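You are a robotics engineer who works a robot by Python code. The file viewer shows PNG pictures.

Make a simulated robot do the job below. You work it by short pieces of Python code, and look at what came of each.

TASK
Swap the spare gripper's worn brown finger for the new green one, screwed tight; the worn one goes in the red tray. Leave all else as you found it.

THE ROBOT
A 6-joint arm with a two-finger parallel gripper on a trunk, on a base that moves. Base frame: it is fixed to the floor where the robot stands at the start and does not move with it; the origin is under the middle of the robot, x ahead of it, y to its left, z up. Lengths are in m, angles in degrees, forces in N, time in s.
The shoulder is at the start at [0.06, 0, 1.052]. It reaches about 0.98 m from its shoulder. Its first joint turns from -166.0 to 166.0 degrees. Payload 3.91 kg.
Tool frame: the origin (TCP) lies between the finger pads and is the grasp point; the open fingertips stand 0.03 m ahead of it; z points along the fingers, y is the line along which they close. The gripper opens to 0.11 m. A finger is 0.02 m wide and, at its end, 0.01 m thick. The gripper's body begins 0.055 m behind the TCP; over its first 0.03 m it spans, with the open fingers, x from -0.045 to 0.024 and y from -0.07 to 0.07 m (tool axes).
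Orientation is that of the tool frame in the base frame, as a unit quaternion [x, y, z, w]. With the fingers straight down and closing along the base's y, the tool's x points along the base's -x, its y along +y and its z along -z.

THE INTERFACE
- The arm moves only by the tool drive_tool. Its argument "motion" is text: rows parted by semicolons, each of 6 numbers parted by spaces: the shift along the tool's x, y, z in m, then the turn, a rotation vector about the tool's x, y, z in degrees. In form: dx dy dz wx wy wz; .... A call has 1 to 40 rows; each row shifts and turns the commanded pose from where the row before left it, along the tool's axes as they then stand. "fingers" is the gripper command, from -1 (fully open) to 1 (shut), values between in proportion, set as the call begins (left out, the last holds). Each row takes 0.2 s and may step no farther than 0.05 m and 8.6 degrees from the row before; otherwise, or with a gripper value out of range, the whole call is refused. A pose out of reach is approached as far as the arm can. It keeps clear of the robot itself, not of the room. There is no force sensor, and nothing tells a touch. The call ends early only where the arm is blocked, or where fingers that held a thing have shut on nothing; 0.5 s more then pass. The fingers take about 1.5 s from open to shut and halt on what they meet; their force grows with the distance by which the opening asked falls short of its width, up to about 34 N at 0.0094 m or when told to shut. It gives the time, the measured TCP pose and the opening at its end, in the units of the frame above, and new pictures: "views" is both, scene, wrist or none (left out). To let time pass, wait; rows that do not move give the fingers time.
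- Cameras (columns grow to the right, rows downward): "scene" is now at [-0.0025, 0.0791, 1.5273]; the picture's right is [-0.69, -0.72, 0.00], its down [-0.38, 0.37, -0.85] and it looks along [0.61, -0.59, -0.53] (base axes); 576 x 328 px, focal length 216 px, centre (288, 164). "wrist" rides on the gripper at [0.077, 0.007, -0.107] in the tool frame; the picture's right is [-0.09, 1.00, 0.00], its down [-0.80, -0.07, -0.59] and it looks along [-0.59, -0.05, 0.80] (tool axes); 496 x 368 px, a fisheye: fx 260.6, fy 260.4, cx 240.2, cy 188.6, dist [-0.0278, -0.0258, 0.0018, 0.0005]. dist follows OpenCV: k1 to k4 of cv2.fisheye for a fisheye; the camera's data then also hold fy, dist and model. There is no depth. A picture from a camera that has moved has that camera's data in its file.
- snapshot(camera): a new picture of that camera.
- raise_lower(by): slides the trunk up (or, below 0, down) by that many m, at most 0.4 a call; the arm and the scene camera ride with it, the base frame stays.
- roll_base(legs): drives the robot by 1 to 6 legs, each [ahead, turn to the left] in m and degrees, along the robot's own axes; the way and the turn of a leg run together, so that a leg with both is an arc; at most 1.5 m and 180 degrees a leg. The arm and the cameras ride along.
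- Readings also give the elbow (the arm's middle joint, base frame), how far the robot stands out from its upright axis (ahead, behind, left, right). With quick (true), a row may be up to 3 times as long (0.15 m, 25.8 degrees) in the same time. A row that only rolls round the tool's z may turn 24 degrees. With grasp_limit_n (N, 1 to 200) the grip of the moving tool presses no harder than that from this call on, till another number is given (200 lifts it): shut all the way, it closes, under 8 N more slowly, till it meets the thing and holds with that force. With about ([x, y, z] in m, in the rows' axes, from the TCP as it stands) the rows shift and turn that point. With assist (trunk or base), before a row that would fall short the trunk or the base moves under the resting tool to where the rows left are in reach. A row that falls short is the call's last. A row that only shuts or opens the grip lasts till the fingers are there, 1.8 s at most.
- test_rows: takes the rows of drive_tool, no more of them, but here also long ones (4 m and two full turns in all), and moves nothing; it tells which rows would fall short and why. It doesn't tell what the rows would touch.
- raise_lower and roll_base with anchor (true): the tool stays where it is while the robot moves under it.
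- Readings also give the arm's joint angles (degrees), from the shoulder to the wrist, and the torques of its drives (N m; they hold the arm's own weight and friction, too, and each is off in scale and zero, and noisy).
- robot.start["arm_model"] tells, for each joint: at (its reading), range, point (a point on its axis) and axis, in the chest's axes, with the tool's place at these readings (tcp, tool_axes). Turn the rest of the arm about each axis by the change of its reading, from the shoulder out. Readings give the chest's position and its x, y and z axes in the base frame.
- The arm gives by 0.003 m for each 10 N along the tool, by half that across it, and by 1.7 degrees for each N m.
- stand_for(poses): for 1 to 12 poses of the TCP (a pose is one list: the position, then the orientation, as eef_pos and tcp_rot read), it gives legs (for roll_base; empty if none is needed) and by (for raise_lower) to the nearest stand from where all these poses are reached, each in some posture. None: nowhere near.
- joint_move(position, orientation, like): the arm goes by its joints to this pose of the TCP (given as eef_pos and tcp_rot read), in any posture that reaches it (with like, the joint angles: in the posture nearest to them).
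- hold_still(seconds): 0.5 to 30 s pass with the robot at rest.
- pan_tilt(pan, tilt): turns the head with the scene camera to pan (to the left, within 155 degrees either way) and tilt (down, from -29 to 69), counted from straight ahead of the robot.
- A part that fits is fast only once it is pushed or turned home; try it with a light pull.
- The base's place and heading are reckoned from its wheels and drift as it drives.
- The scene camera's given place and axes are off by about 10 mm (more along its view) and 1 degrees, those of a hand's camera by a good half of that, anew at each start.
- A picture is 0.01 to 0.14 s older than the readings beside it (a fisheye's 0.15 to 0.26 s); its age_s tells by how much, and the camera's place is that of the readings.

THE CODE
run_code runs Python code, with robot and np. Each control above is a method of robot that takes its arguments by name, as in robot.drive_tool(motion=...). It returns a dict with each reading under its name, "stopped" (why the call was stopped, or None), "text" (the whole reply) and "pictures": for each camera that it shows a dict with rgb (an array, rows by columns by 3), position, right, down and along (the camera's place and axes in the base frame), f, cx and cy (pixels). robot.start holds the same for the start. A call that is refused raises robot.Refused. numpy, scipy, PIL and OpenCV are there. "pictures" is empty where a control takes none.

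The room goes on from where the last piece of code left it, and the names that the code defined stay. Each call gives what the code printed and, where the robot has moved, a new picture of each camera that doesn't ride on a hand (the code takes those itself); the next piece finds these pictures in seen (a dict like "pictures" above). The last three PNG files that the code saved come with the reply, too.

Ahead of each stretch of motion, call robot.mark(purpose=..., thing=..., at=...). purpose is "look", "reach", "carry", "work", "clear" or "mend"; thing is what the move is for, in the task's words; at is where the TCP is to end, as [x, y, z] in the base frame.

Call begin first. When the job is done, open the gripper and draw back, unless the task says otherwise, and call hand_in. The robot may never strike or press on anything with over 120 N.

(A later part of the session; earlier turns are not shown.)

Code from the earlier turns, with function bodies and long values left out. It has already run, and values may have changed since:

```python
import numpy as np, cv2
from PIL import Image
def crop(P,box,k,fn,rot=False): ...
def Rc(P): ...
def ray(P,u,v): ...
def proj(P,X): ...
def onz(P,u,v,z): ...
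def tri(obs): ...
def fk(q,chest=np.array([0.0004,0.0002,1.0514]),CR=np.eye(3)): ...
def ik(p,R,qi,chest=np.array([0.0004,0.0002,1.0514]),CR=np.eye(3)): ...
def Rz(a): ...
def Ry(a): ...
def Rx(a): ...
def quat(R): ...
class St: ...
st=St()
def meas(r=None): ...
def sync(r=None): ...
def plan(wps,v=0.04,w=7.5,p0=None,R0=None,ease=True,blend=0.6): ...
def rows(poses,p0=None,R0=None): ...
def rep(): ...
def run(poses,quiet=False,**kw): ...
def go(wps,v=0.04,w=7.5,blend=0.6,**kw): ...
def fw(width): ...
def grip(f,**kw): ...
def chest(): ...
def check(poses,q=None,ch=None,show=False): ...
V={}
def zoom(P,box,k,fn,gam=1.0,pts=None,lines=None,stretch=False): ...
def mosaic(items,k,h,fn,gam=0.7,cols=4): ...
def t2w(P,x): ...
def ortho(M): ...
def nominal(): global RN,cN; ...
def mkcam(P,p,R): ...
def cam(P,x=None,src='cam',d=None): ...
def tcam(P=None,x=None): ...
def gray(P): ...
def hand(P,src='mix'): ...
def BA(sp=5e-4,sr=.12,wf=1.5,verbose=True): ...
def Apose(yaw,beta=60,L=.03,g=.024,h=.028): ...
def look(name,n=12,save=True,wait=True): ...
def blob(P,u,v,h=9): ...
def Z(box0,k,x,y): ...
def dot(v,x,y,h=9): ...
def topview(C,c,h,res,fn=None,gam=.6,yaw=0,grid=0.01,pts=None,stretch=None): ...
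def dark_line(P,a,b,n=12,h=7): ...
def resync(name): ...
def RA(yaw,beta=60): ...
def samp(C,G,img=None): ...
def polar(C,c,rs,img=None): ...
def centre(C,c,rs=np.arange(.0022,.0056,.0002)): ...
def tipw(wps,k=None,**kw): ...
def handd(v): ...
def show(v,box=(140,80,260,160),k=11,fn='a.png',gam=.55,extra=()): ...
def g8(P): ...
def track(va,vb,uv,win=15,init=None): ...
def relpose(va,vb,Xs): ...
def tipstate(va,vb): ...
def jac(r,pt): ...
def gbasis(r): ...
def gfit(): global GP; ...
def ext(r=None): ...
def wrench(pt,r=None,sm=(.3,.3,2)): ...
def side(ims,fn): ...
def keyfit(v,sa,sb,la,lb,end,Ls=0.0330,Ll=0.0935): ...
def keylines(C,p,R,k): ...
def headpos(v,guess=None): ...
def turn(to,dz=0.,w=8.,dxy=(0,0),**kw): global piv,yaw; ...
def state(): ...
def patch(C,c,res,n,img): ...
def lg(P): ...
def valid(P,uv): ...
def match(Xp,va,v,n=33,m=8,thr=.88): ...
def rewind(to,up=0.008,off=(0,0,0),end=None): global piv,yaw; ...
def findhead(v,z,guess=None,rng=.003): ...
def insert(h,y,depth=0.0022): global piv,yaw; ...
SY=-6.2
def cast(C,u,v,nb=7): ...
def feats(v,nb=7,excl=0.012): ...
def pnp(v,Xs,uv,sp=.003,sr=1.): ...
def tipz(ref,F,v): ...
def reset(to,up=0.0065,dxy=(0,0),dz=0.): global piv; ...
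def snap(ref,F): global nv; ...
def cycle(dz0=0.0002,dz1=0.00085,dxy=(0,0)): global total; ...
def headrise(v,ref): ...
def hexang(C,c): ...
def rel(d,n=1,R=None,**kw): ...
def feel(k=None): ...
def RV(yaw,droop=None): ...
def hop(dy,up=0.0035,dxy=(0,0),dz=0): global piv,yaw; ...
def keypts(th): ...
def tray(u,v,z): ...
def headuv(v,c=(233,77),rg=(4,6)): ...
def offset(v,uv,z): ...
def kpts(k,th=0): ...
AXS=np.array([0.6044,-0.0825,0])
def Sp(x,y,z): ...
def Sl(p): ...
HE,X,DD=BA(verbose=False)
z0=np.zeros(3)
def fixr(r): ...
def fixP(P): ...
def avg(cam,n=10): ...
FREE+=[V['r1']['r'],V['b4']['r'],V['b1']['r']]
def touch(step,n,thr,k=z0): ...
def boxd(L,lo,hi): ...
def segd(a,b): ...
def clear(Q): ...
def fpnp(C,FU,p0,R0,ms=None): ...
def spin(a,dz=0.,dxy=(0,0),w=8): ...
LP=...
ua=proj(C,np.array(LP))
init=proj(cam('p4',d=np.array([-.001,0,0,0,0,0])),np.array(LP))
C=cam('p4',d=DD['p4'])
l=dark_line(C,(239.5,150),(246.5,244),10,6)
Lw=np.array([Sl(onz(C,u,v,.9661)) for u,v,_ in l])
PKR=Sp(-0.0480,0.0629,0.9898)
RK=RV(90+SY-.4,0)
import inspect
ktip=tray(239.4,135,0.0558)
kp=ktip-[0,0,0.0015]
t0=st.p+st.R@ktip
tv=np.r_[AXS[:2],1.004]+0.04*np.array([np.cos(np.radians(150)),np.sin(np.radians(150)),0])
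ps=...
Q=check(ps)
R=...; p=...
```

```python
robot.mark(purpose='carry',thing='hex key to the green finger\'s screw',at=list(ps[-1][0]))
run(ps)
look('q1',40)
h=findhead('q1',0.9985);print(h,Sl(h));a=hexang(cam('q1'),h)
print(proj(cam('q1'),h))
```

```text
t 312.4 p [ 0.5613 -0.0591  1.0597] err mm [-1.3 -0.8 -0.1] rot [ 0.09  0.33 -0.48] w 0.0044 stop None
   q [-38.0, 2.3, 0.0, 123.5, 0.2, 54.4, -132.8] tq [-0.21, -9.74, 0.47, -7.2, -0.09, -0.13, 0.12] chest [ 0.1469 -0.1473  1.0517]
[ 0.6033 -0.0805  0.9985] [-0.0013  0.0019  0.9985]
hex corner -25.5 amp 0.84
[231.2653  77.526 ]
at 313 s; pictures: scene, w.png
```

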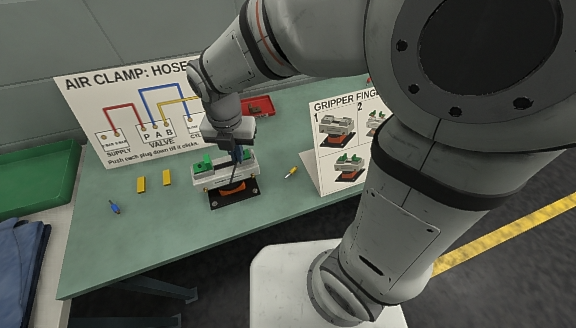

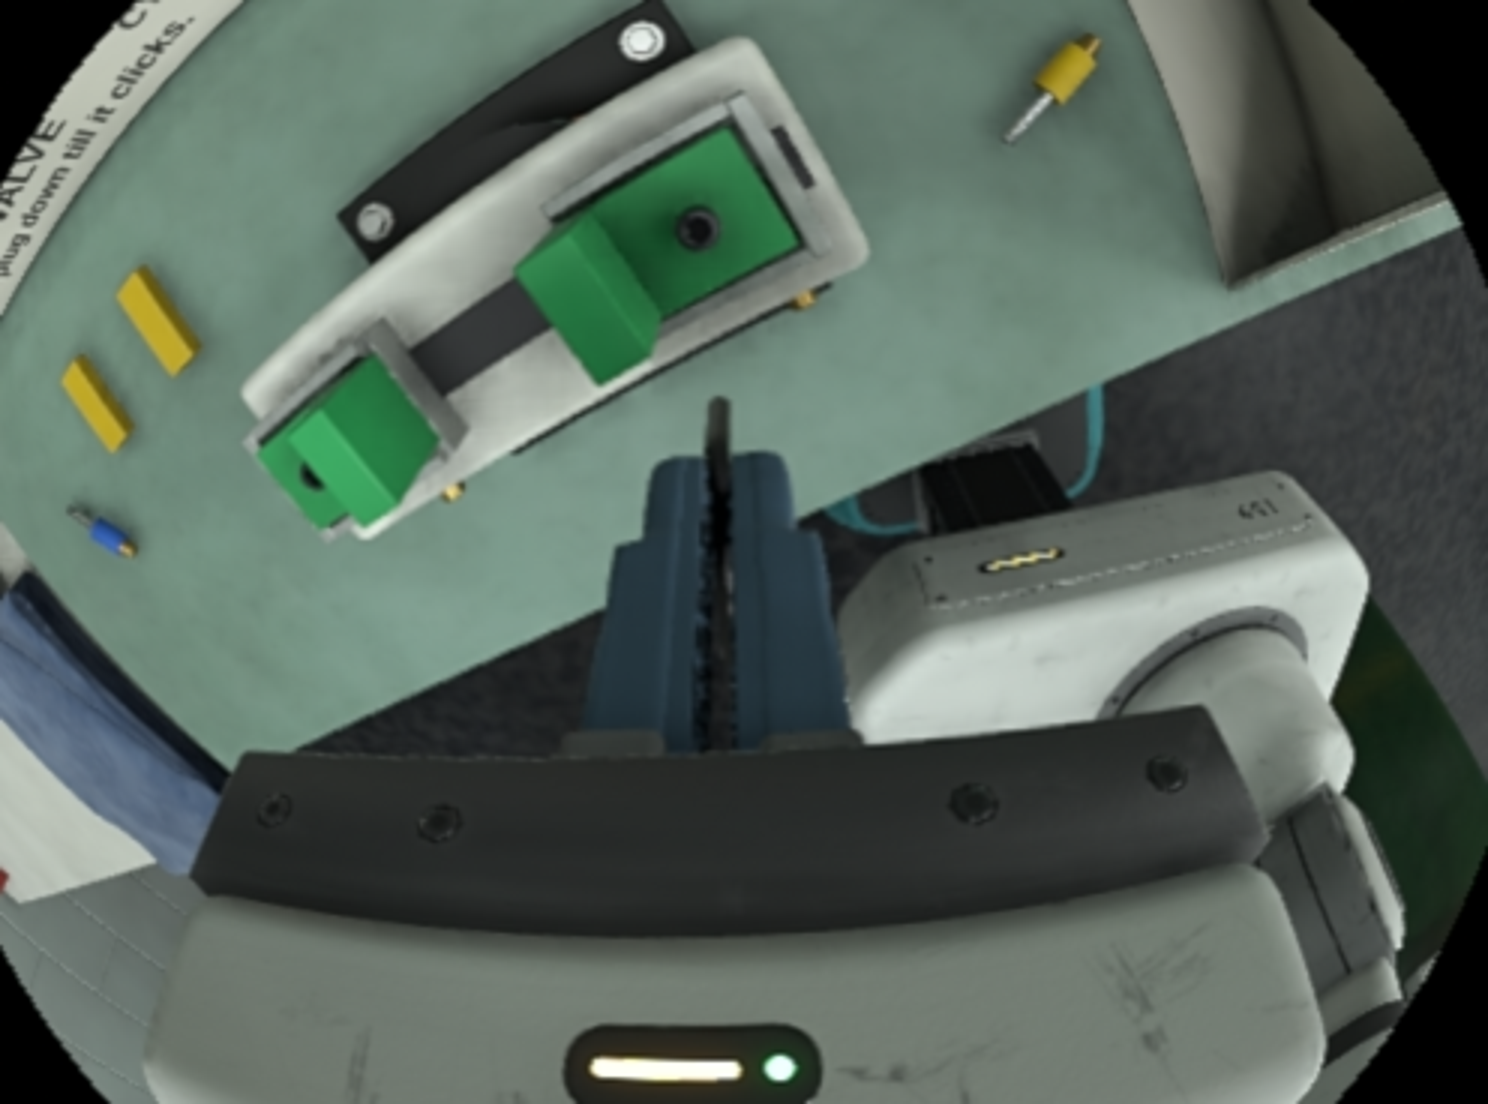

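```python
look('q1',80,save=False,wait=False)
C=cam('q1')
h=findhead('q1',0.9985);print(h,Sl(h));a=hexang(C,h);uv=proj(C,h);print(uv,headuv('q1',(232,76)))
im1=zoom(V['q1'],(218,62,246,90),24,None,gam=.6,pts=[uv])
im2=topview(C,h,0.008,0.008/336,gam=.6,stretch=99)
im3=zoom(V['q1'],(226,124,254,152),24,None,gam=.6)
side([im1,im2,im3],'a.png')
offset('q1',uv,0.9985)
for r0 in (.0018,.0022,.0026,.0030):
    I,th=polar(C,h,np.arange(r0,r0+.0005,.0001));z=(I*np.exp(6j*th)).mean()*2;print(r0,np.degrees(np.angle(z))/6,abs(z))
```

```text
[ 0.6032 -0.0805  0.9985] [-0.0014  0.0019  0.9985]
hex corner -25.5 amp 0.93
[231.3582  77.6465] [234.45  76.15]
head [231.3582  77.6465] head-tip mm [ 34.51 -18.16  -4.77]
0.0018 -24.650923508962048 0.856523953139385
0.0022 -25.328894135709763 1.0323070044454463
0.0026 -26.053689850500273 0.8236459690342889
0.003 -26.72376610943145 0.7720689791450138
at 313 s; pictures: none, as the robot has not moved
```

```python
import os; print(os.getcwd(),os.path.getmtime('a.png'))
side([im1,im2,im3],'b.png')
```

```text
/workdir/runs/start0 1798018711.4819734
at 313 s; pictures: none, as the robot has not moved
```

View /workdir/runs/start0/b.png

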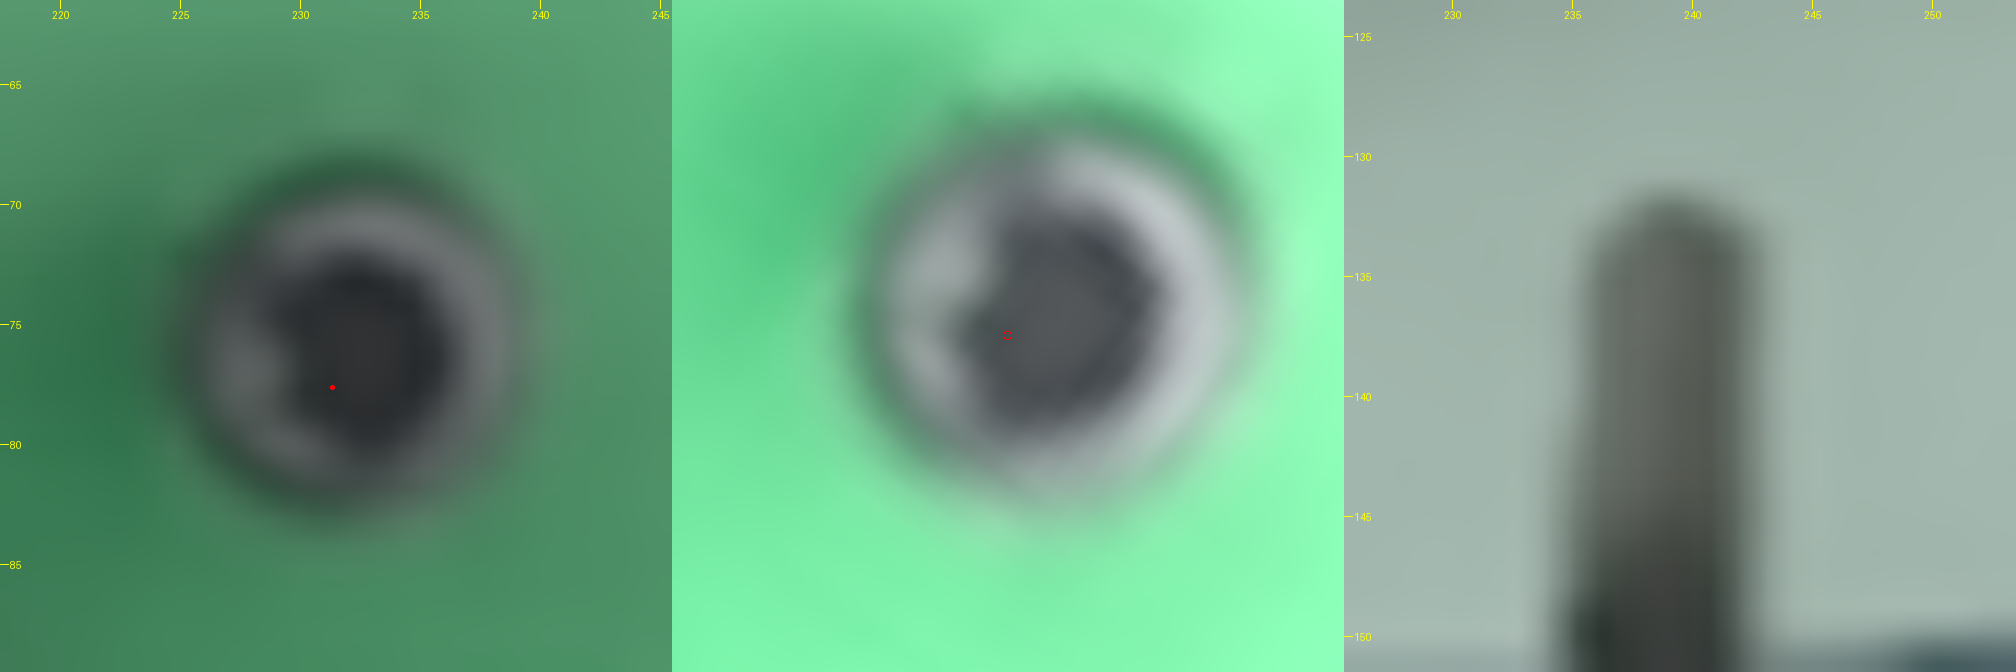

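```python
def headc(v,uv,r=11):
    f=V[v]['f32'];u0,v0=int(round(uv[0])),int(round(uv[1]));a=f[v0-r:v0+r+1,u0-r:u0+r+1]
    s=(a[...,1]-a[...,0])/(a[...,1]+5);yy,xx=np.mgrid[-r:r+1,-r:r+1];bg=np.median(s[(xx**2+yy**2>(r-1.5)**2)&(xx**2+yy**2<=r*r)])
    w=np.clip((bg*.8-s)/(bg*.6),0,1)*(xx**2+yy**2<=r*r);return u0+(w*xx).sum()/w.sum(),v0+(w*yy).sum()/w.sum(),np.sqrt(w.sum()/np.pi)
print(headc('q1',(232,76)))
for uv in[(232.3,76.0),(232.0,75.8),(232.5,75.8),(232.3,75.5),(232.5,76.2)]:
    h=onz(C,*uv,0.9985);o=[]
    for r0 in (.0018,.0022,.0026,.0030,.0034):
        I,th=polar(C,h,np.arange(r0,r0+.0005,.0001));z=(I*np.exp(6j*th)).mean()*2;o.append((round(np.degrees(np.angle(z))/6,1),round(abs(z),2)))
    print(uv,h,np.array(o).ravel())
h=onz(C,232.3,75.9,0.9985)
g=V['q1']['f32']@np.array([.299,.587,.114]);a=cv2.resize(g[66:87,222:243].astype(np.float32),None,fx=30,fy=30,interpolation=cv2.INTER_LANCZOS4)
a=((a-a.min())/(75-a.min())).clip(0,1);im1=Image.fromarray((a**.7*255).astype(np.uint8)).convert('RGB')
im2=topview(C,h,0.007,0.007/315,gam=.6,stretch=70)
side([im1,im2],'a.png')
```

```text
(np.float64(232.67621667821237), np.float64(75.8950864240973), np.float32(6.5489283))
(232.3, 76.0) [ 0.6038 -0.0816  0.9985] [ 5.6   1.5   5.3   2.11  2.3   2.14 -2.3   1.75 -6.7   1.27]
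(232.0, 75.8) [ 0.604  -0.0815  0.9985] [ 7.    1.19  6.    1.62  4.4   1.75  1.8   1.44 -2.7   1.1 ]
(232.5, 75.8) [ 0.6038 -0.0818  0.9985] [ 7.6   1.56  7.2   2.32  4.1   2.22 -1.4   1.86 -6.1   1.54]
(232.3, 75.5) [ 0.6041 -0.0818  0.9985] [ 8.6   1.4   8.6   1.97  6.7   1.78  1.7   1.64 -2.4   1.44]
(232.5, 76.2) [ 0.6036 -0.0816  0.9985] [ 4.    1.38  3.3   2.07 -0.    2.31 -4.6   2.07 -9.2   1.34]
at 313 s; pictures: a.png
```

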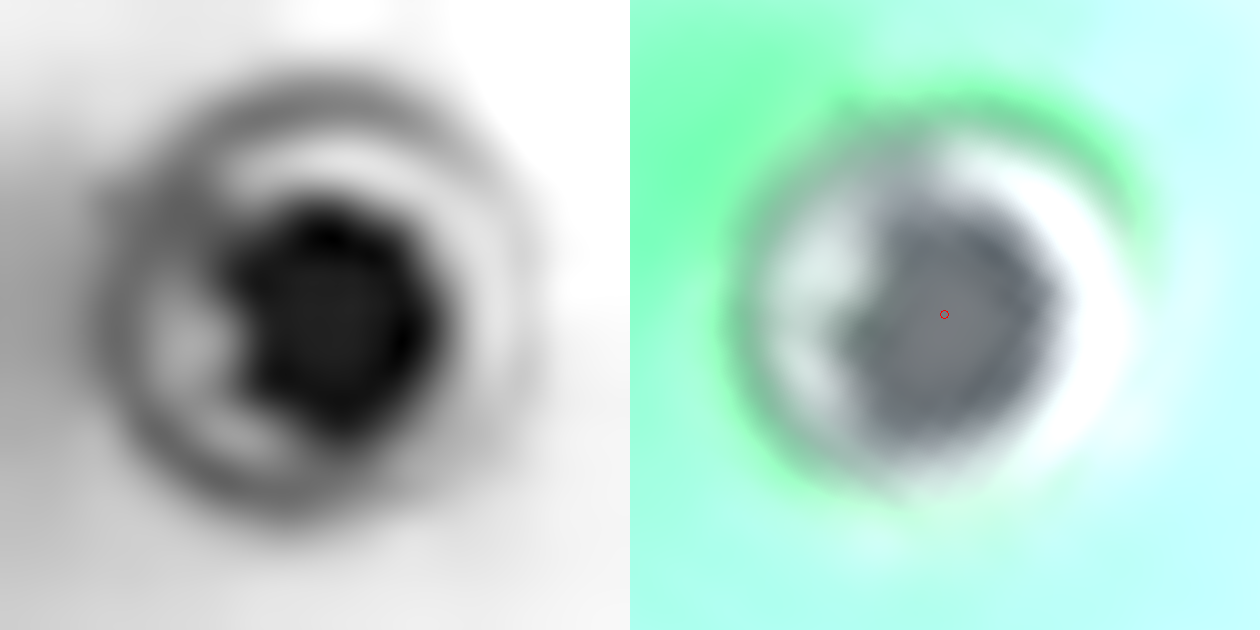

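```python
for k,P in V.items():
    if 'tp' not in P or P['rgb'].shape[1]!=496: continue
    p,R=hand(P);uv=proj(cam(k),np.r_[AXS[:2],0.995])
    print(k,P['r']['clock'] if 'r' in P else '',np.round(Sl(p),3),'yaw',round(np.degrees(np.arctan2(R[1,0],R[0,0]))-90,1),'tilt',round(np.degrees(np.arccos(-R[2,2]))),np.round(uv))
```

```text
a1 4.1 [-0.02 -0.04  1.09] yaw 89.9 tilt 0 [286. 148.]
a2 5.9 [0.004 0.02  1.054] yaw 45.1 tilt 0 [216. 157.]
w0  [-0.244 -0.292  1.2  ] yaw 89.9 tilt 0 [386. 232.]
a2b 6.4 [0.004 0.02  1.054] yaw 45.3 tilt 0 [216. 158.]
k1 11.0 [0.018 0.287 0.971] yaw -186.1 tilt 30 [ 205. -169.]
k2 12.8 [0.064 0.291 0.899] yaw -186.1 tilt 30 [ 198. -256.]
k3 15.1 [0.074 0.291 0.883] yaw -186.1 tilt 30 [ 188. -314.]
s1 20.7 [ 0.042 -0.073  1.064] yaw 12.0 tilt 28 [149.  36.]
s2 23.1 [-0.002 -0.039  1.046] yaw 23.8 tilt 60 [180. 112.]
s3 25.0 [-0.    -0.038  1.039] yaw 24.4 tilt 60 [188. 114.]
s4 26.7 [-0.001 -0.038  1.036] yaw 24.1 tilt 60 [191. 115.]
s5 28.4 [ 0.003 -0.039  1.037] yaw 29.6 tilt 60 [189. 113.]
s6 30.1 [ 0.009 -0.038  1.037] yaw 39.0 tilt 60 [191. 113.]
s7 32.9 [-0.001 -0.039  1.034] yaw 22.8 tilt 60 [194. 114.]
s8 34.1 [-0.    -0.038  1.033] yaw 23.9 tilt 60 [194. 115.]
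s9 35.2 [-0.001 -0.038  1.033] yaw 23.9 tilt 60 [195. 114.]
v1 38.1 [ 0.026 -0.045  1.039] yaw 23.7 tilt 7 [235.  82.]
v2 40.7 [ 0.026 -0.038  1.047] yaw 26.2 tilt 0 [232.  82.]
v3 45.6 [ 0.041 -0.02   1.046] yaw 56.1 tilt 0 [233.  84.]
v4 53.3 [-0.043  0.019  1.045] yaw -119.9 tilt 0 [234.  81.]
v5 58.1 [-0.048 -0.029  1.058] yaw -63.8 tilt 0 [235.  64.]
v6 60.4 [-0.038 -0.028  1.044] yaw -61.2 tilt 0 [232.  82.]
v7 69.0 [-0.044  0.018  1.046] yaw -119.6 tilt 0 [231.  80.]
v8 74.9 [-0.038 -0.028  1.045] yaw -60.7 tilt 0 [232.  81.]
v9 83.5 [-0.044  0.019  1.047] yaw -119.5 tilt 0 [234.  79.]
v10 89.3 [-0.038 -0.028  1.045] yaw -60.5 tilt 0 [234.  81.]
v11 97.9 [-0.045  0.019  1.045] yaw -119.4 tilt 0 [234.  78.]
v12 103.8 [-0.039 -0.029  1.045] yaw -60.5 tilt 0 [233.  80.]
v13 112.2 [-0.045  0.019  1.046] yaw -119.0 tilt 0 [234.  79.]
v14 118.2 [-0.039 -0.029  1.046] yaw -60.2 tilt 0 [233.  79.]
v15 126.6 [-0.046  0.019  1.046] yaw -119.0 tilt 0 [234.  77.]
v16 132.6 [-0.038 -0.029  1.048] yaw -60.1 tilt 0 [232.  79.]
v17 141.0 [-0.046  0.02   1.047] yaw -118.9 tilt 0 [234.  77.]
v18 146.8 [-0.039 -0.029  1.048] yaw -60.0 tilt 0 [233.  79.]
v19 155.3 [-0.045  0.019  1.047] yaw -119.0 tilt 0 [233.  77.]
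v20 160.3 [-0.021 -0.031  1.054] yaw -59.6 tilt 0 [216.  97.]
v21 162.3 [-0.019 -0.041  1.057] yaw -32.6 tilt 6 [232.  72.]
v22 163.8 [-0.019 -0.041  1.051] yaw -32.6 tilt 6 [232.  76.]
v23 168.4 [ 0.026 -0.037  1.05 ] yaw 28.4 tilt 6 [233.  76.]
v24 170.8 [ 0.039 -0.018  1.051] yaw 58.2 tilt 6 [233.  78.]
v25 174.0 [-0.001 -0.072  1.058] yaw -4.5 tilt 10 [234.  26.]
v26 175.9 [-0.016 -0.039  1.059] yaw -30.7 tilt 9 [231.  71.]
v27 179.0 [-0.018 -0.038  1.051] yaw -30.7 tilt 9 [234.  76.]
v28 181.5 [-0.01  -0.019  1.047] yaw -30.7 tilt 8 [241. 127.]
v29 182.8 [-0.008 -0.02   1.047] yaw -30.6 tilt 8 [237. 127.]
v30 184.8 [-0.004 -0.006  1.051] yaw -30.7 tilt 9 [240. 127.]
v31 192.9 [-0.008  0.003  1.05 ] yaw -119.7 tilt 8 [238. 125.]
v32 194.6 [-0.008  0.004  1.064] yaw -120.0 tilt 9 [239. 114.]
p1 200.4 [-0.053  0.061  1.   ] yaw 84.0 tilt 8 [161. 247.]
p2 201.9 [-0.051  0.063  0.989] yaw 83.5 tilt 9 [155. 258.]
p3 203.7 [-0.051  0.063  0.989] yaw 83.5 tilt 9 [155. 259.]
b1 208.2 [-0.001  0.025  1.019] yaw -186.2 tilt 0 [235. 132.]
b2 209.7 [-0.     0.025  1.019] yaw -186.2 tilt 0 [236. 132.]
b3 212.9 [-0.001  0.026  1.059] yaw -186.2 tilt 0 [236. 107.]
b4 232.3 [-0.006  0.032  1.06 ] yaw -185.2 tilt 0 [228.  98.]
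r1 237.0 [ 0.321 -0.09   0.913] yaw -189.2 tilt 0 [532. 269.]
r2 241.3 [ 0.32  -0.089  0.895] yaw -189.2 tilt 0 [536. 280.]
g1 248.7 [-0.03  -0.727  0.956] yaw 80.4 tilt 0 [567. 175.]
g2 251.5 [-0.034 -0.732  0.896] yaw 76.4 tilt 0 [578. 174.]
g3 259.2 [-0.001  0.03   1.031] yaw -186.3 tilt 0 [235. 115.]
g4 261.0 [-0.002  0.025  1.024] yaw -185.0 tilt 0 [233. 128.]
g5 263.2 [-0.     0.027  1.021] yaw -184.9 tilt 0 [236. 127.]
g6 264.9 [-0.     0.027  1.019] yaw -185.0 tilt 0 [237. 128.]
r3 270.2 [ 0.318 -0.113  0.936] yaw -188.7 tilt 0 [517. 271.]
r4 272.1 [ 0.32  -0.115  0.902] yaw -189.2 tilt 0 [525. 289.]
r5 275.5 [ 0.32  -0.112  0.935] yaw -189.2 tilt 0 [519. 269.]
h1 280.6 [-0.002 -0.002  1.039] yaw -186.3 tilt 0 [237. 157.]
h2 285.6 [-0.001  0.     1.024] yaw -186.2 tilt 1 [239. 166.]
h3 286.6 [-0.002  0.     1.024] yaw -186.2 tilt 1 [238. 166.]
h4 289.0 [-0.003  0.     1.023] yaw -222.4 tilt 1 [237. 169.]
h5 296.6 [-0.     0.002  1.023] yaw -54.4 tilt 1 [244. 169.]
p4 303.7 [-0.049  0.064  1.008] yaw 83.9 tilt 0 [155. 244.]
p5 306.3 [-0.048  0.064  0.989] yaw 83.4 tilt 0 [150. 265.]
q1 312.9 [-0.045  0.02   1.059] yaw -120.6 tilt 0 [233.  73.]
at 313 s; pictures: none, as the robot has not moved
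```

```python
ims=[]
for v,z,fit in[('a2b',.9926,24),('v5',.9932,-60),('v25',.998,-30.7),('q1',.9985,None)]:
    C=cam(v);h=findhead(v,z) if v!='q1' else onz(C,232.3,75.9,z);o=[]
    for r0 in (.0018,.0022,.0026,.0030,.0034):
        I,th=polar(C,h,np.arange(r0,r0+.0005,.0001));zz=(I*np.exp(6j*th)).mean()*2;o.append((round(np.degrees(np.angle(zz))/6,1),round(abs(zz),2)))
    print(v,fit,h,np.array(o).ravel());hexang(C,h)
    ims.append(topview(C,h,0.007,0.007/200,gam=.7,stretch=85))
side(ims,'a.png')
```

```text
a2b 24 [ 0.6044 -0.0829  0.9926] [-13.1    0.52 -14.     0.55 -15.7    0.32 -23.4    0.31 -23.2    0.71]
hex corner -14.5 amp 0.44
v5 -60 [ 0.6041 -0.0822  0.9932] [29.2   0.99 28.    1.62 26.8   1.66 25.1   1.18 21.8   1.16]
hex corner 27.5 amp 1.57
v25 -30.7 [ 0.6042 -0.0823  0.998 ] [-2.7   1.48 -1.5   2.23  1.7   1.76 13.1   0.7  22.4   1.13]
hex corner -0.3 amp 1.91
q1 None [ 0.6038 -0.0817  0.9985] [ 6.4   1.51  6.1   2.14  3.2   2.13 -1.4   1.74 -5.9   1.33]
hex corner 4.8 amp 2.05
at 313 s; pictures: a.png
```

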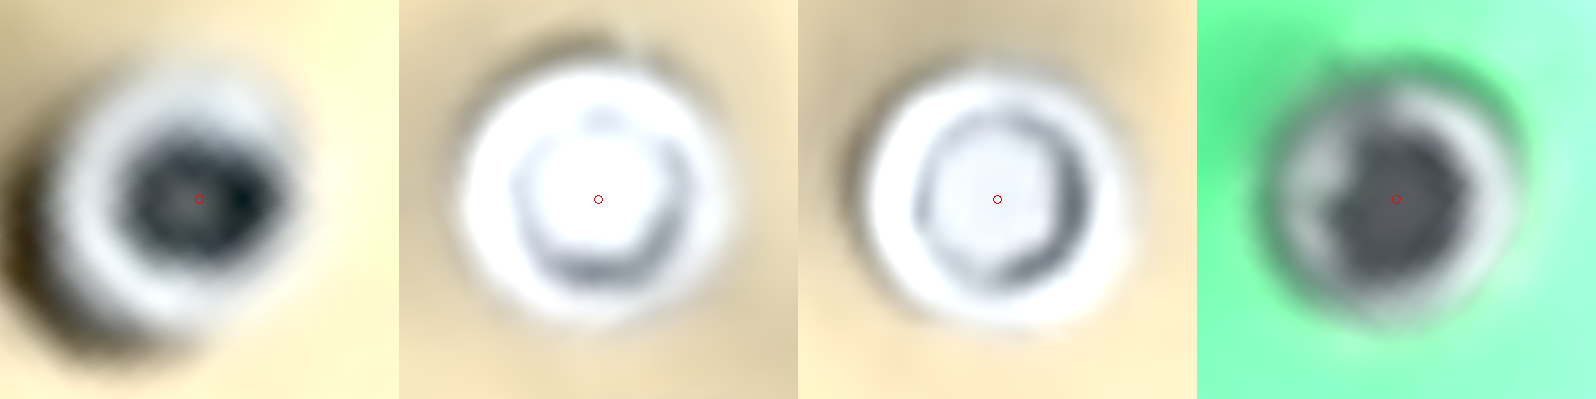

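```python
off=offset('q1',(232.4,75.9),0.9985)
t0=st.p+st.R@ktip;hc=t0+off;print(hc)
yaw=246
ps=tipw([(np.r_[hc[:2],hc[2]+0.004],RV(yaw))],k=ktip,v=.012)
robot.mark(purpose='reach',thing='socket of the green finger\'s screw',at=list(ps[-1][0]))
run(ps);look('q2',40);print(feel(ktip))
p,R=hand(V['q2']);C=cam('q2');t=p+R@ktip
pts=[proj(C,t),proj(C,t-[0,0,0.004])];print(pts)
zoom(V['q2'],(222,112,258,148),24,'a.png',gam=.6,pts=pts)
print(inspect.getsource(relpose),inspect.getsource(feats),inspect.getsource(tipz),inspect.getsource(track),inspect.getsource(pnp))
```

```text
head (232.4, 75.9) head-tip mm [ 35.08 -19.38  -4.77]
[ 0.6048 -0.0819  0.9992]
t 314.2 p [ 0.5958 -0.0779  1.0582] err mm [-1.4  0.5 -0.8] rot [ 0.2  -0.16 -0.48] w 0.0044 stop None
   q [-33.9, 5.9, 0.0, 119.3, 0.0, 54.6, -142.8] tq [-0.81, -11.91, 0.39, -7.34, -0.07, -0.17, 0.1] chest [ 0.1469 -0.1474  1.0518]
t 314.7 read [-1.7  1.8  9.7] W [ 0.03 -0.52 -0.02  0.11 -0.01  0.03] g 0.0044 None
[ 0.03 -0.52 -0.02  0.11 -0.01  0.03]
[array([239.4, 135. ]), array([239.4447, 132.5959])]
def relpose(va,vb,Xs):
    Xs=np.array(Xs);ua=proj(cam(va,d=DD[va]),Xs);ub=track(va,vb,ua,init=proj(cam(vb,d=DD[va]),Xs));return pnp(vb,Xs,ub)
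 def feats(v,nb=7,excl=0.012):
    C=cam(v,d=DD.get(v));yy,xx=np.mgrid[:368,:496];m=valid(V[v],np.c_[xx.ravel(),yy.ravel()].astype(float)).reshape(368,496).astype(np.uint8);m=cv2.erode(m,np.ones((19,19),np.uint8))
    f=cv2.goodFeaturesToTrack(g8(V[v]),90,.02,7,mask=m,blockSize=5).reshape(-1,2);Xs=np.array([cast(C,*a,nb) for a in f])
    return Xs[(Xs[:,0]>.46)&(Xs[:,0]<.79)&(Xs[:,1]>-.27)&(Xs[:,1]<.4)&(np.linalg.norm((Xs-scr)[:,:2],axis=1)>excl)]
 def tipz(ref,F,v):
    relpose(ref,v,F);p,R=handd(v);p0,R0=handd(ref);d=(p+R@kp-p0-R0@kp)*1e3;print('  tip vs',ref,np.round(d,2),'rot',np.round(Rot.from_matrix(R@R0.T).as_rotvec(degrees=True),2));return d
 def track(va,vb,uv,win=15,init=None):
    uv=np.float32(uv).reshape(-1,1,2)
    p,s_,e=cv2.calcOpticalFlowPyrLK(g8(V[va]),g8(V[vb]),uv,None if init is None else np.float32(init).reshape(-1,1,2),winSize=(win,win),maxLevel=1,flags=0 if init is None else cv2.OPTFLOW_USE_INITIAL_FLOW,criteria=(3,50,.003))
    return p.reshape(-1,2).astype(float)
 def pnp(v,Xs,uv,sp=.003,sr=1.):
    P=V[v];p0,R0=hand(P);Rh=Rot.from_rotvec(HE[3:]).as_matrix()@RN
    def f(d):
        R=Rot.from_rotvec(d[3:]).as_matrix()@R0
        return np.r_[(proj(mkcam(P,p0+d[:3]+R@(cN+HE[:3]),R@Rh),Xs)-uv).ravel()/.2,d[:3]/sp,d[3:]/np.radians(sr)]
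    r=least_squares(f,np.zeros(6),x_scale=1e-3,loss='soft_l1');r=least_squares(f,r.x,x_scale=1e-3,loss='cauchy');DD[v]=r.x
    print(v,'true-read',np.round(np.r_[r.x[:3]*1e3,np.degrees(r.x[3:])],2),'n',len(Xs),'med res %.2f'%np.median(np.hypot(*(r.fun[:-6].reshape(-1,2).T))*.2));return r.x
at 315 s; pictures: scene, w.png, a.png
```

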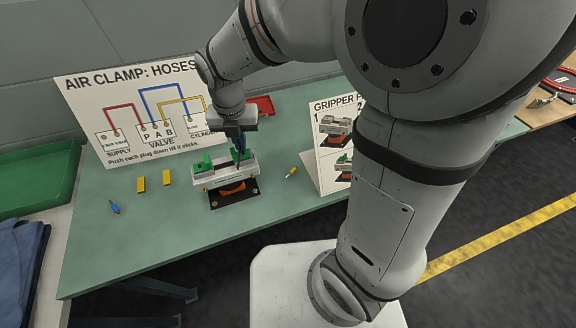

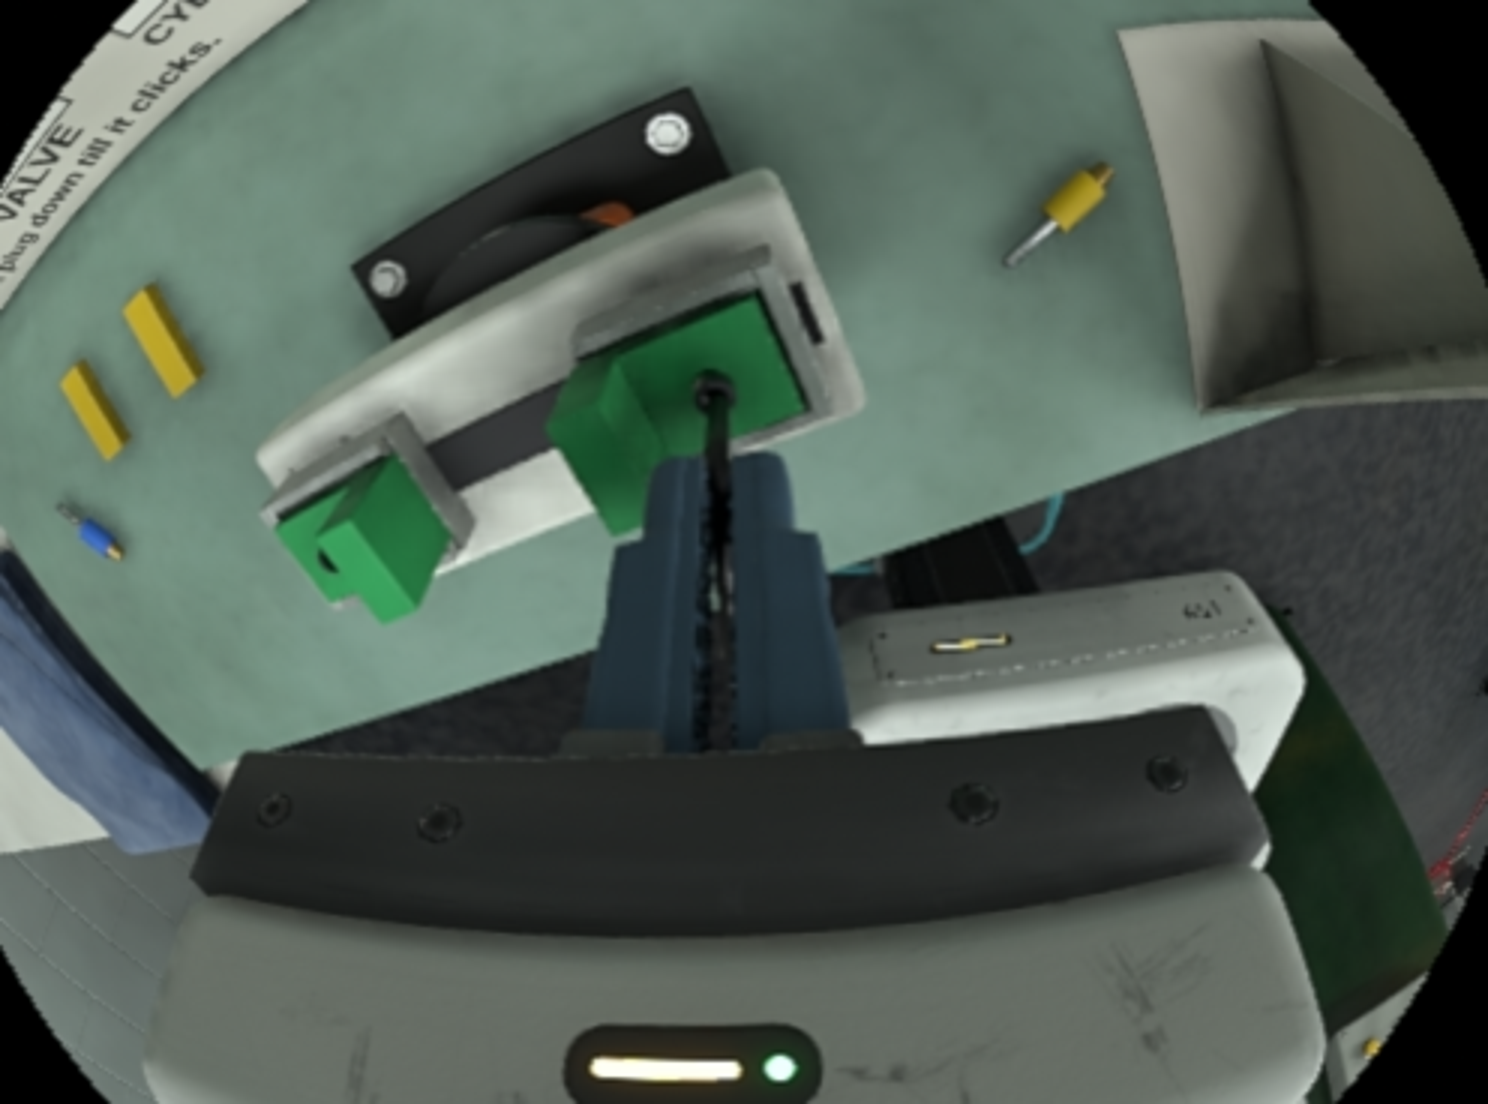

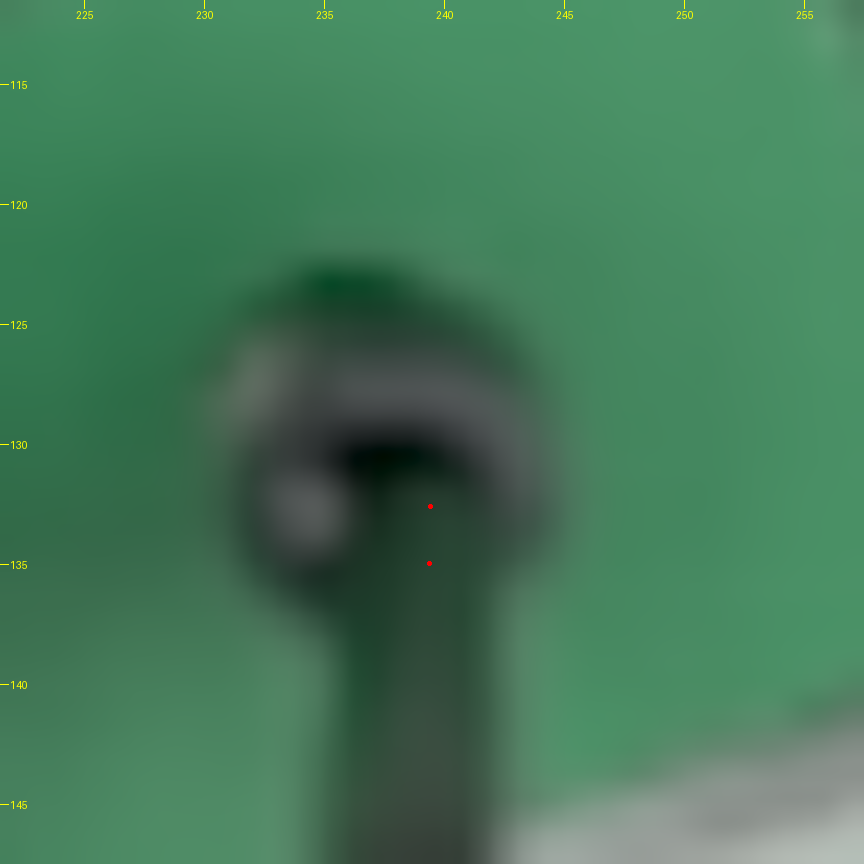

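```python
Fa=feats('v32');print(len(Fa), DD.get('v32'), DD.get('v31'))
DD['q1']=np.zeros(6);F1=feats('q1');relpose('q1','q2',F1)
h1=onz(cam('q1'),232.4,75.9,.9985);C2=cam('q2',d=DD['q2']);print(proj(C2,h1))
p,R=handd('q2');t=p+R@ktip;print(t,(h1-t)*1e3,R.T@(h1-t)*1e3)
for z in(.9975,.9985,.9995): print(z,proj(C2,onz(cam('q1'),232.4,75.9,z)))
offset('q2',(237.8,132.8),0.9985);print(hand(V['q2'])[0]+R@ktip, st.p+st.R@ktip)
```

```text
61 None None
q2 true-read [-2.98  0.16 -0.56 -0.54 -1.1  -0.27] n 59 med res 2.06
[237.9002 130.2861]
[ 0.6014 -0.0816  1.0018] [ 2.3538 -0.1277 -3.259 ] [ 2.1163 -0.8669  3.3087]
0.9975 [237.843 130.009]
0.9985 [237.9002 130.2861]
0.9995 [237.958  130.5664]
head (237.8, 132.8) head-tip mm [ 0.55  0.97 -3.63]
[ 0.6044 -0.0817  1.0023] [ 0.6048 -0.0819  1.0032]
at 315 s; pictures: none, as the robot has not moved
```

```python
DD['q2']=np.zeros(6);F2=feats('q2')
t0=st.p+st.R@ktip;hc=t0+np.array([0.0005,0.00095,-0.0036])
robot.mark(purpose='work',thing='hex key into the screw socket',at=list(hc-[0,0,.0025]-st.R@ktip))
run([(hc+[0,0,dz]-st.R@ktip,st.R) for dz in(.0025,.0012,0,-.001,-.002)],quiet=True);w=feel(ktip)
look('q3',30,save=False);tipz('q2',F2,'q3');feel(ktip)
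side([zoom(V[v],(222,116,258,152),20,None,gam=.6) for v in('q2','q3')],'a.png')
```

```text
t 315.8 read [0.4 1.5 3.7] W [ 0.44 -3.67  1.75 -0.02 -0.07  0.02] g 0.0044 None
q3 true-read [-0.59  0.77  1.18  0.12 -0.15  0.03] n 59 med res 0.21
  tip vs q2 [ 1.14  0.62 -4.53] rot [-0.32 -0.24 -0.1 ]
t 316.3 read [0.5 1.4 3.5] W [ 0.58 -3.32  1.29  0.02 -0.03  0.06] g 0.0044 None
at 316 s; pictures: scene, a.png
```

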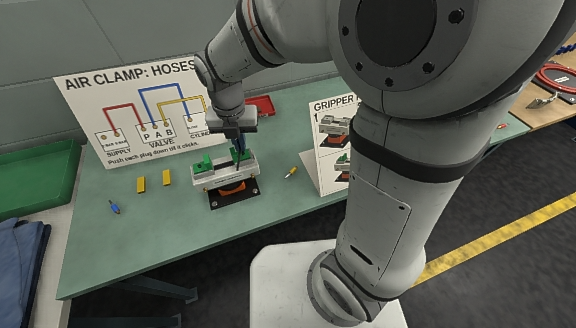

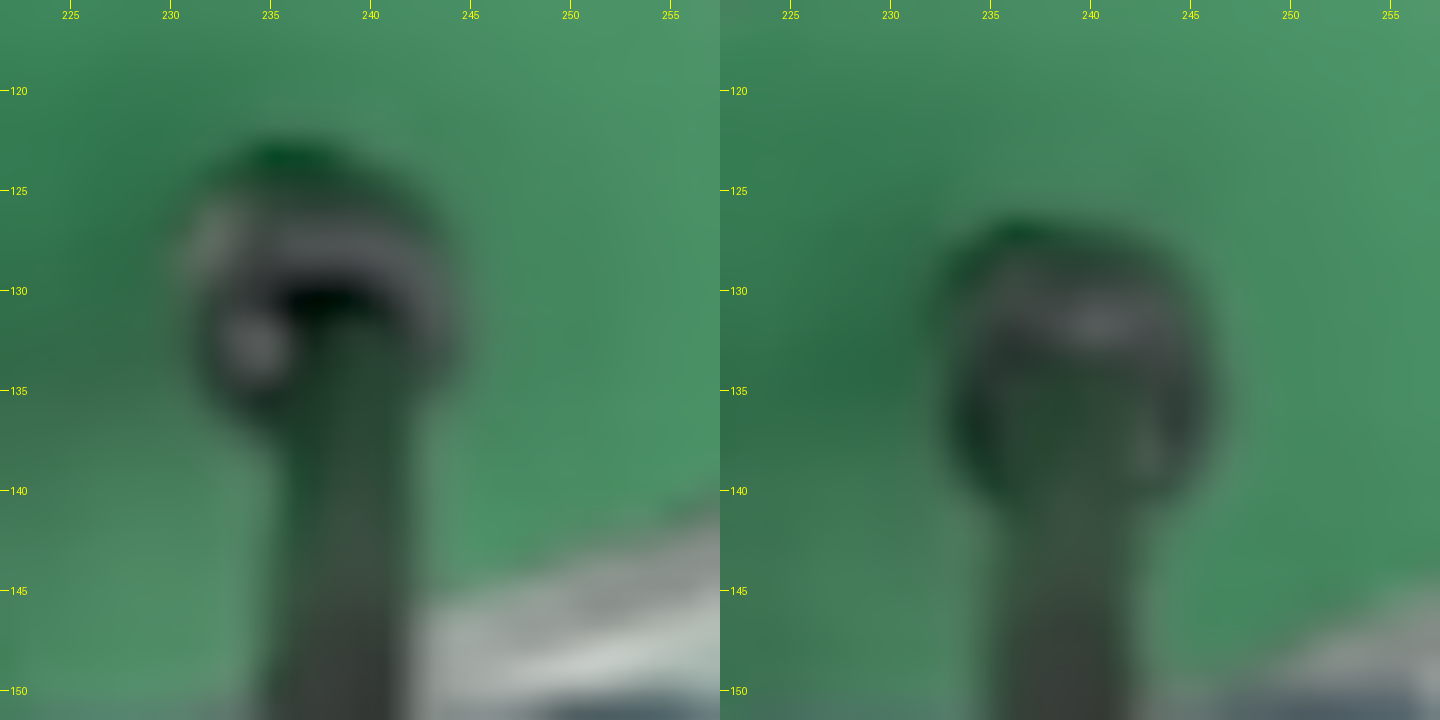

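```python
rel([-0.0001,-0.0003,-0.0007]);w=feel(ktip)
for i in range(3):
    if w[2]>3: break
    rel([0,0,-0.0007]);w=feel(ktip)
look('q4',30,save=False);tipz('q2',F2,'q4');feel(ktip);print((st.p+st.R@ktip-hc)*1e3)
side([zoom(V[v],(222,116,258,152),20,None,gam=.6) for v in('q3','q4')],'a.png')
```

```text
t 316.6 read [0.6 1.4 3.3] W [ 1.84 -1.35  2.8  -0.11  0.06 -0.01] g 0.0044 None
t 317.1 read [0.6 1.3 3.3] W [ 1.84 -1.32  5.97  0.02  0.19  0.08] g 0.0044 None
q4 true-read [-0.84  0.66  1.13  0.11 -0.06 -0.  ] n 59 med res 0.16
  tip vs q2 [ 1.18  0.6  -4.77] rot [-0.14 -0.42 -0.08]
t 317.6 read [0.5 1.3 3.3] W [ 1.78 -1.89  5.17 -0.    0.02 -0.05] g 0.0044 None
[-0.1 -0.3 -3.4]
at 318 s; pictures: scene, a.png
```

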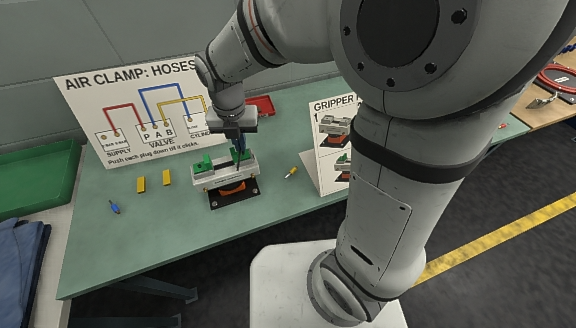

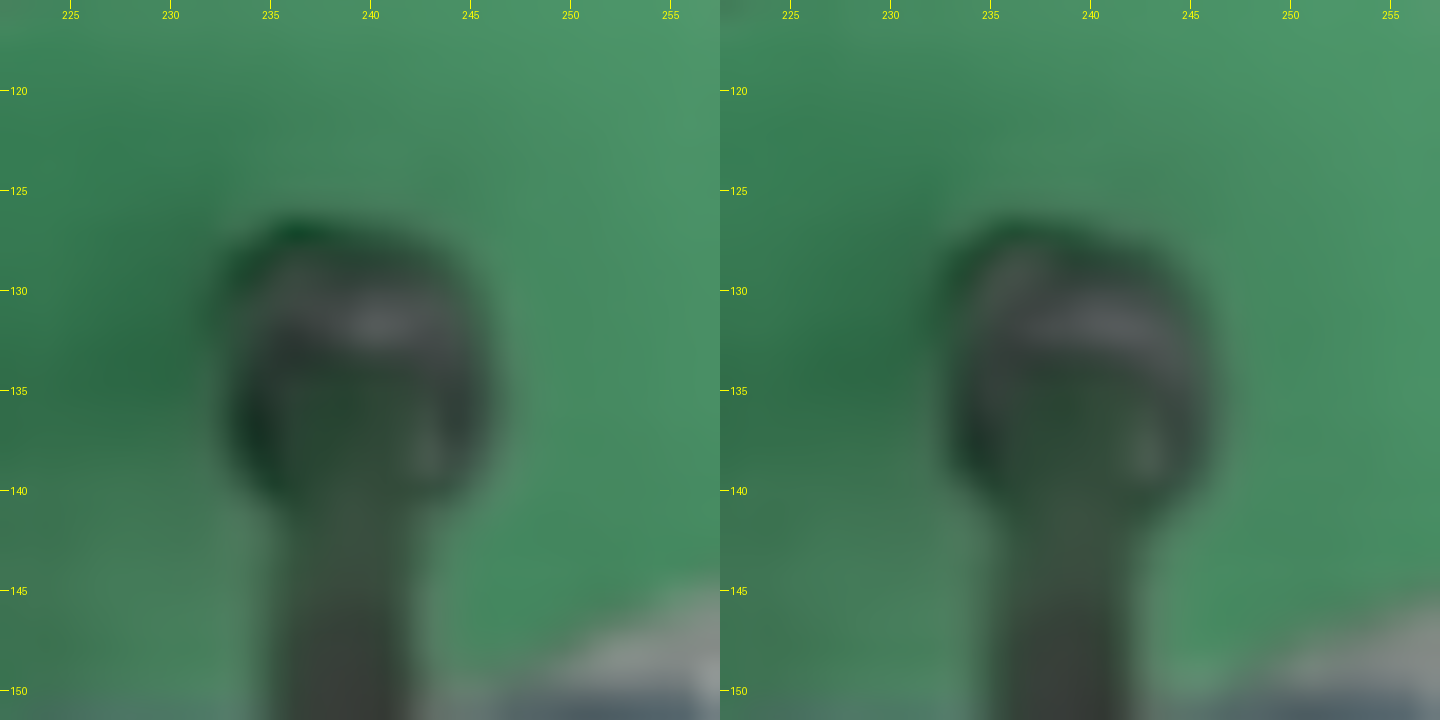

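```python
piv=st.p+st.R@kp
robot.mark(purpose='work',thing='screw in the green finger\'s screw with the hex key',at=list(piv-RV(-54)@kp))
w=turn(186,dz=+0.0004,dxy=(0.00025,-0.0001))
if np.abs(w[:3]).max()<6 and abs(w[5])<.2: w=turn(66,dz=-0.00033)
if np.abs(w[:3]).max()<6 and abs(w[5])<.2: w=turn(-54,dz=-0.00033)
look('q5',30);state()
side([zoom(V[v],(222,116,258,152),20,None,gam=.6) for v in('q4','q5')],'a.png')
```

```text
t 320.0 yaw 186 lag -0.6 piv-scr [0.6 1.5 5.6] read [-1.6  1.   4.9] W [-0.4  -2.07  3.6  -0.11 -0.08  0.04] q7 -82.3 0.06 g 0.0044 None
t 323.4 yaw 66 lag -0.3 piv-scr [0.6 1.5 5.2] read [-2.2  1.7  5.9] W [-3.93  2.39  1.46 -0.1  -0.02  0.08] q7 35.3 0.1 g 0.0044 None
t 327.0 yaw -54 lag -0.5 piv-scr [0.6 1.5 4.9] read [0.4 1.6 5.5] W [2.27 1.81 0.22 0.19 0.09 0.01] q7 155.4 0.05 g 0.0044 None
t 327.5 yaw -54 lag -0.5 piv-scr [0.6 1.5 4.9] read [0.4 1.6 5.5] W [2.83 1.97 0.11 0.01 0.13 0.03] q7 155.5 0.06 g 0.0044 None
at 327 s; pictures: scene, w.png, a.png
```

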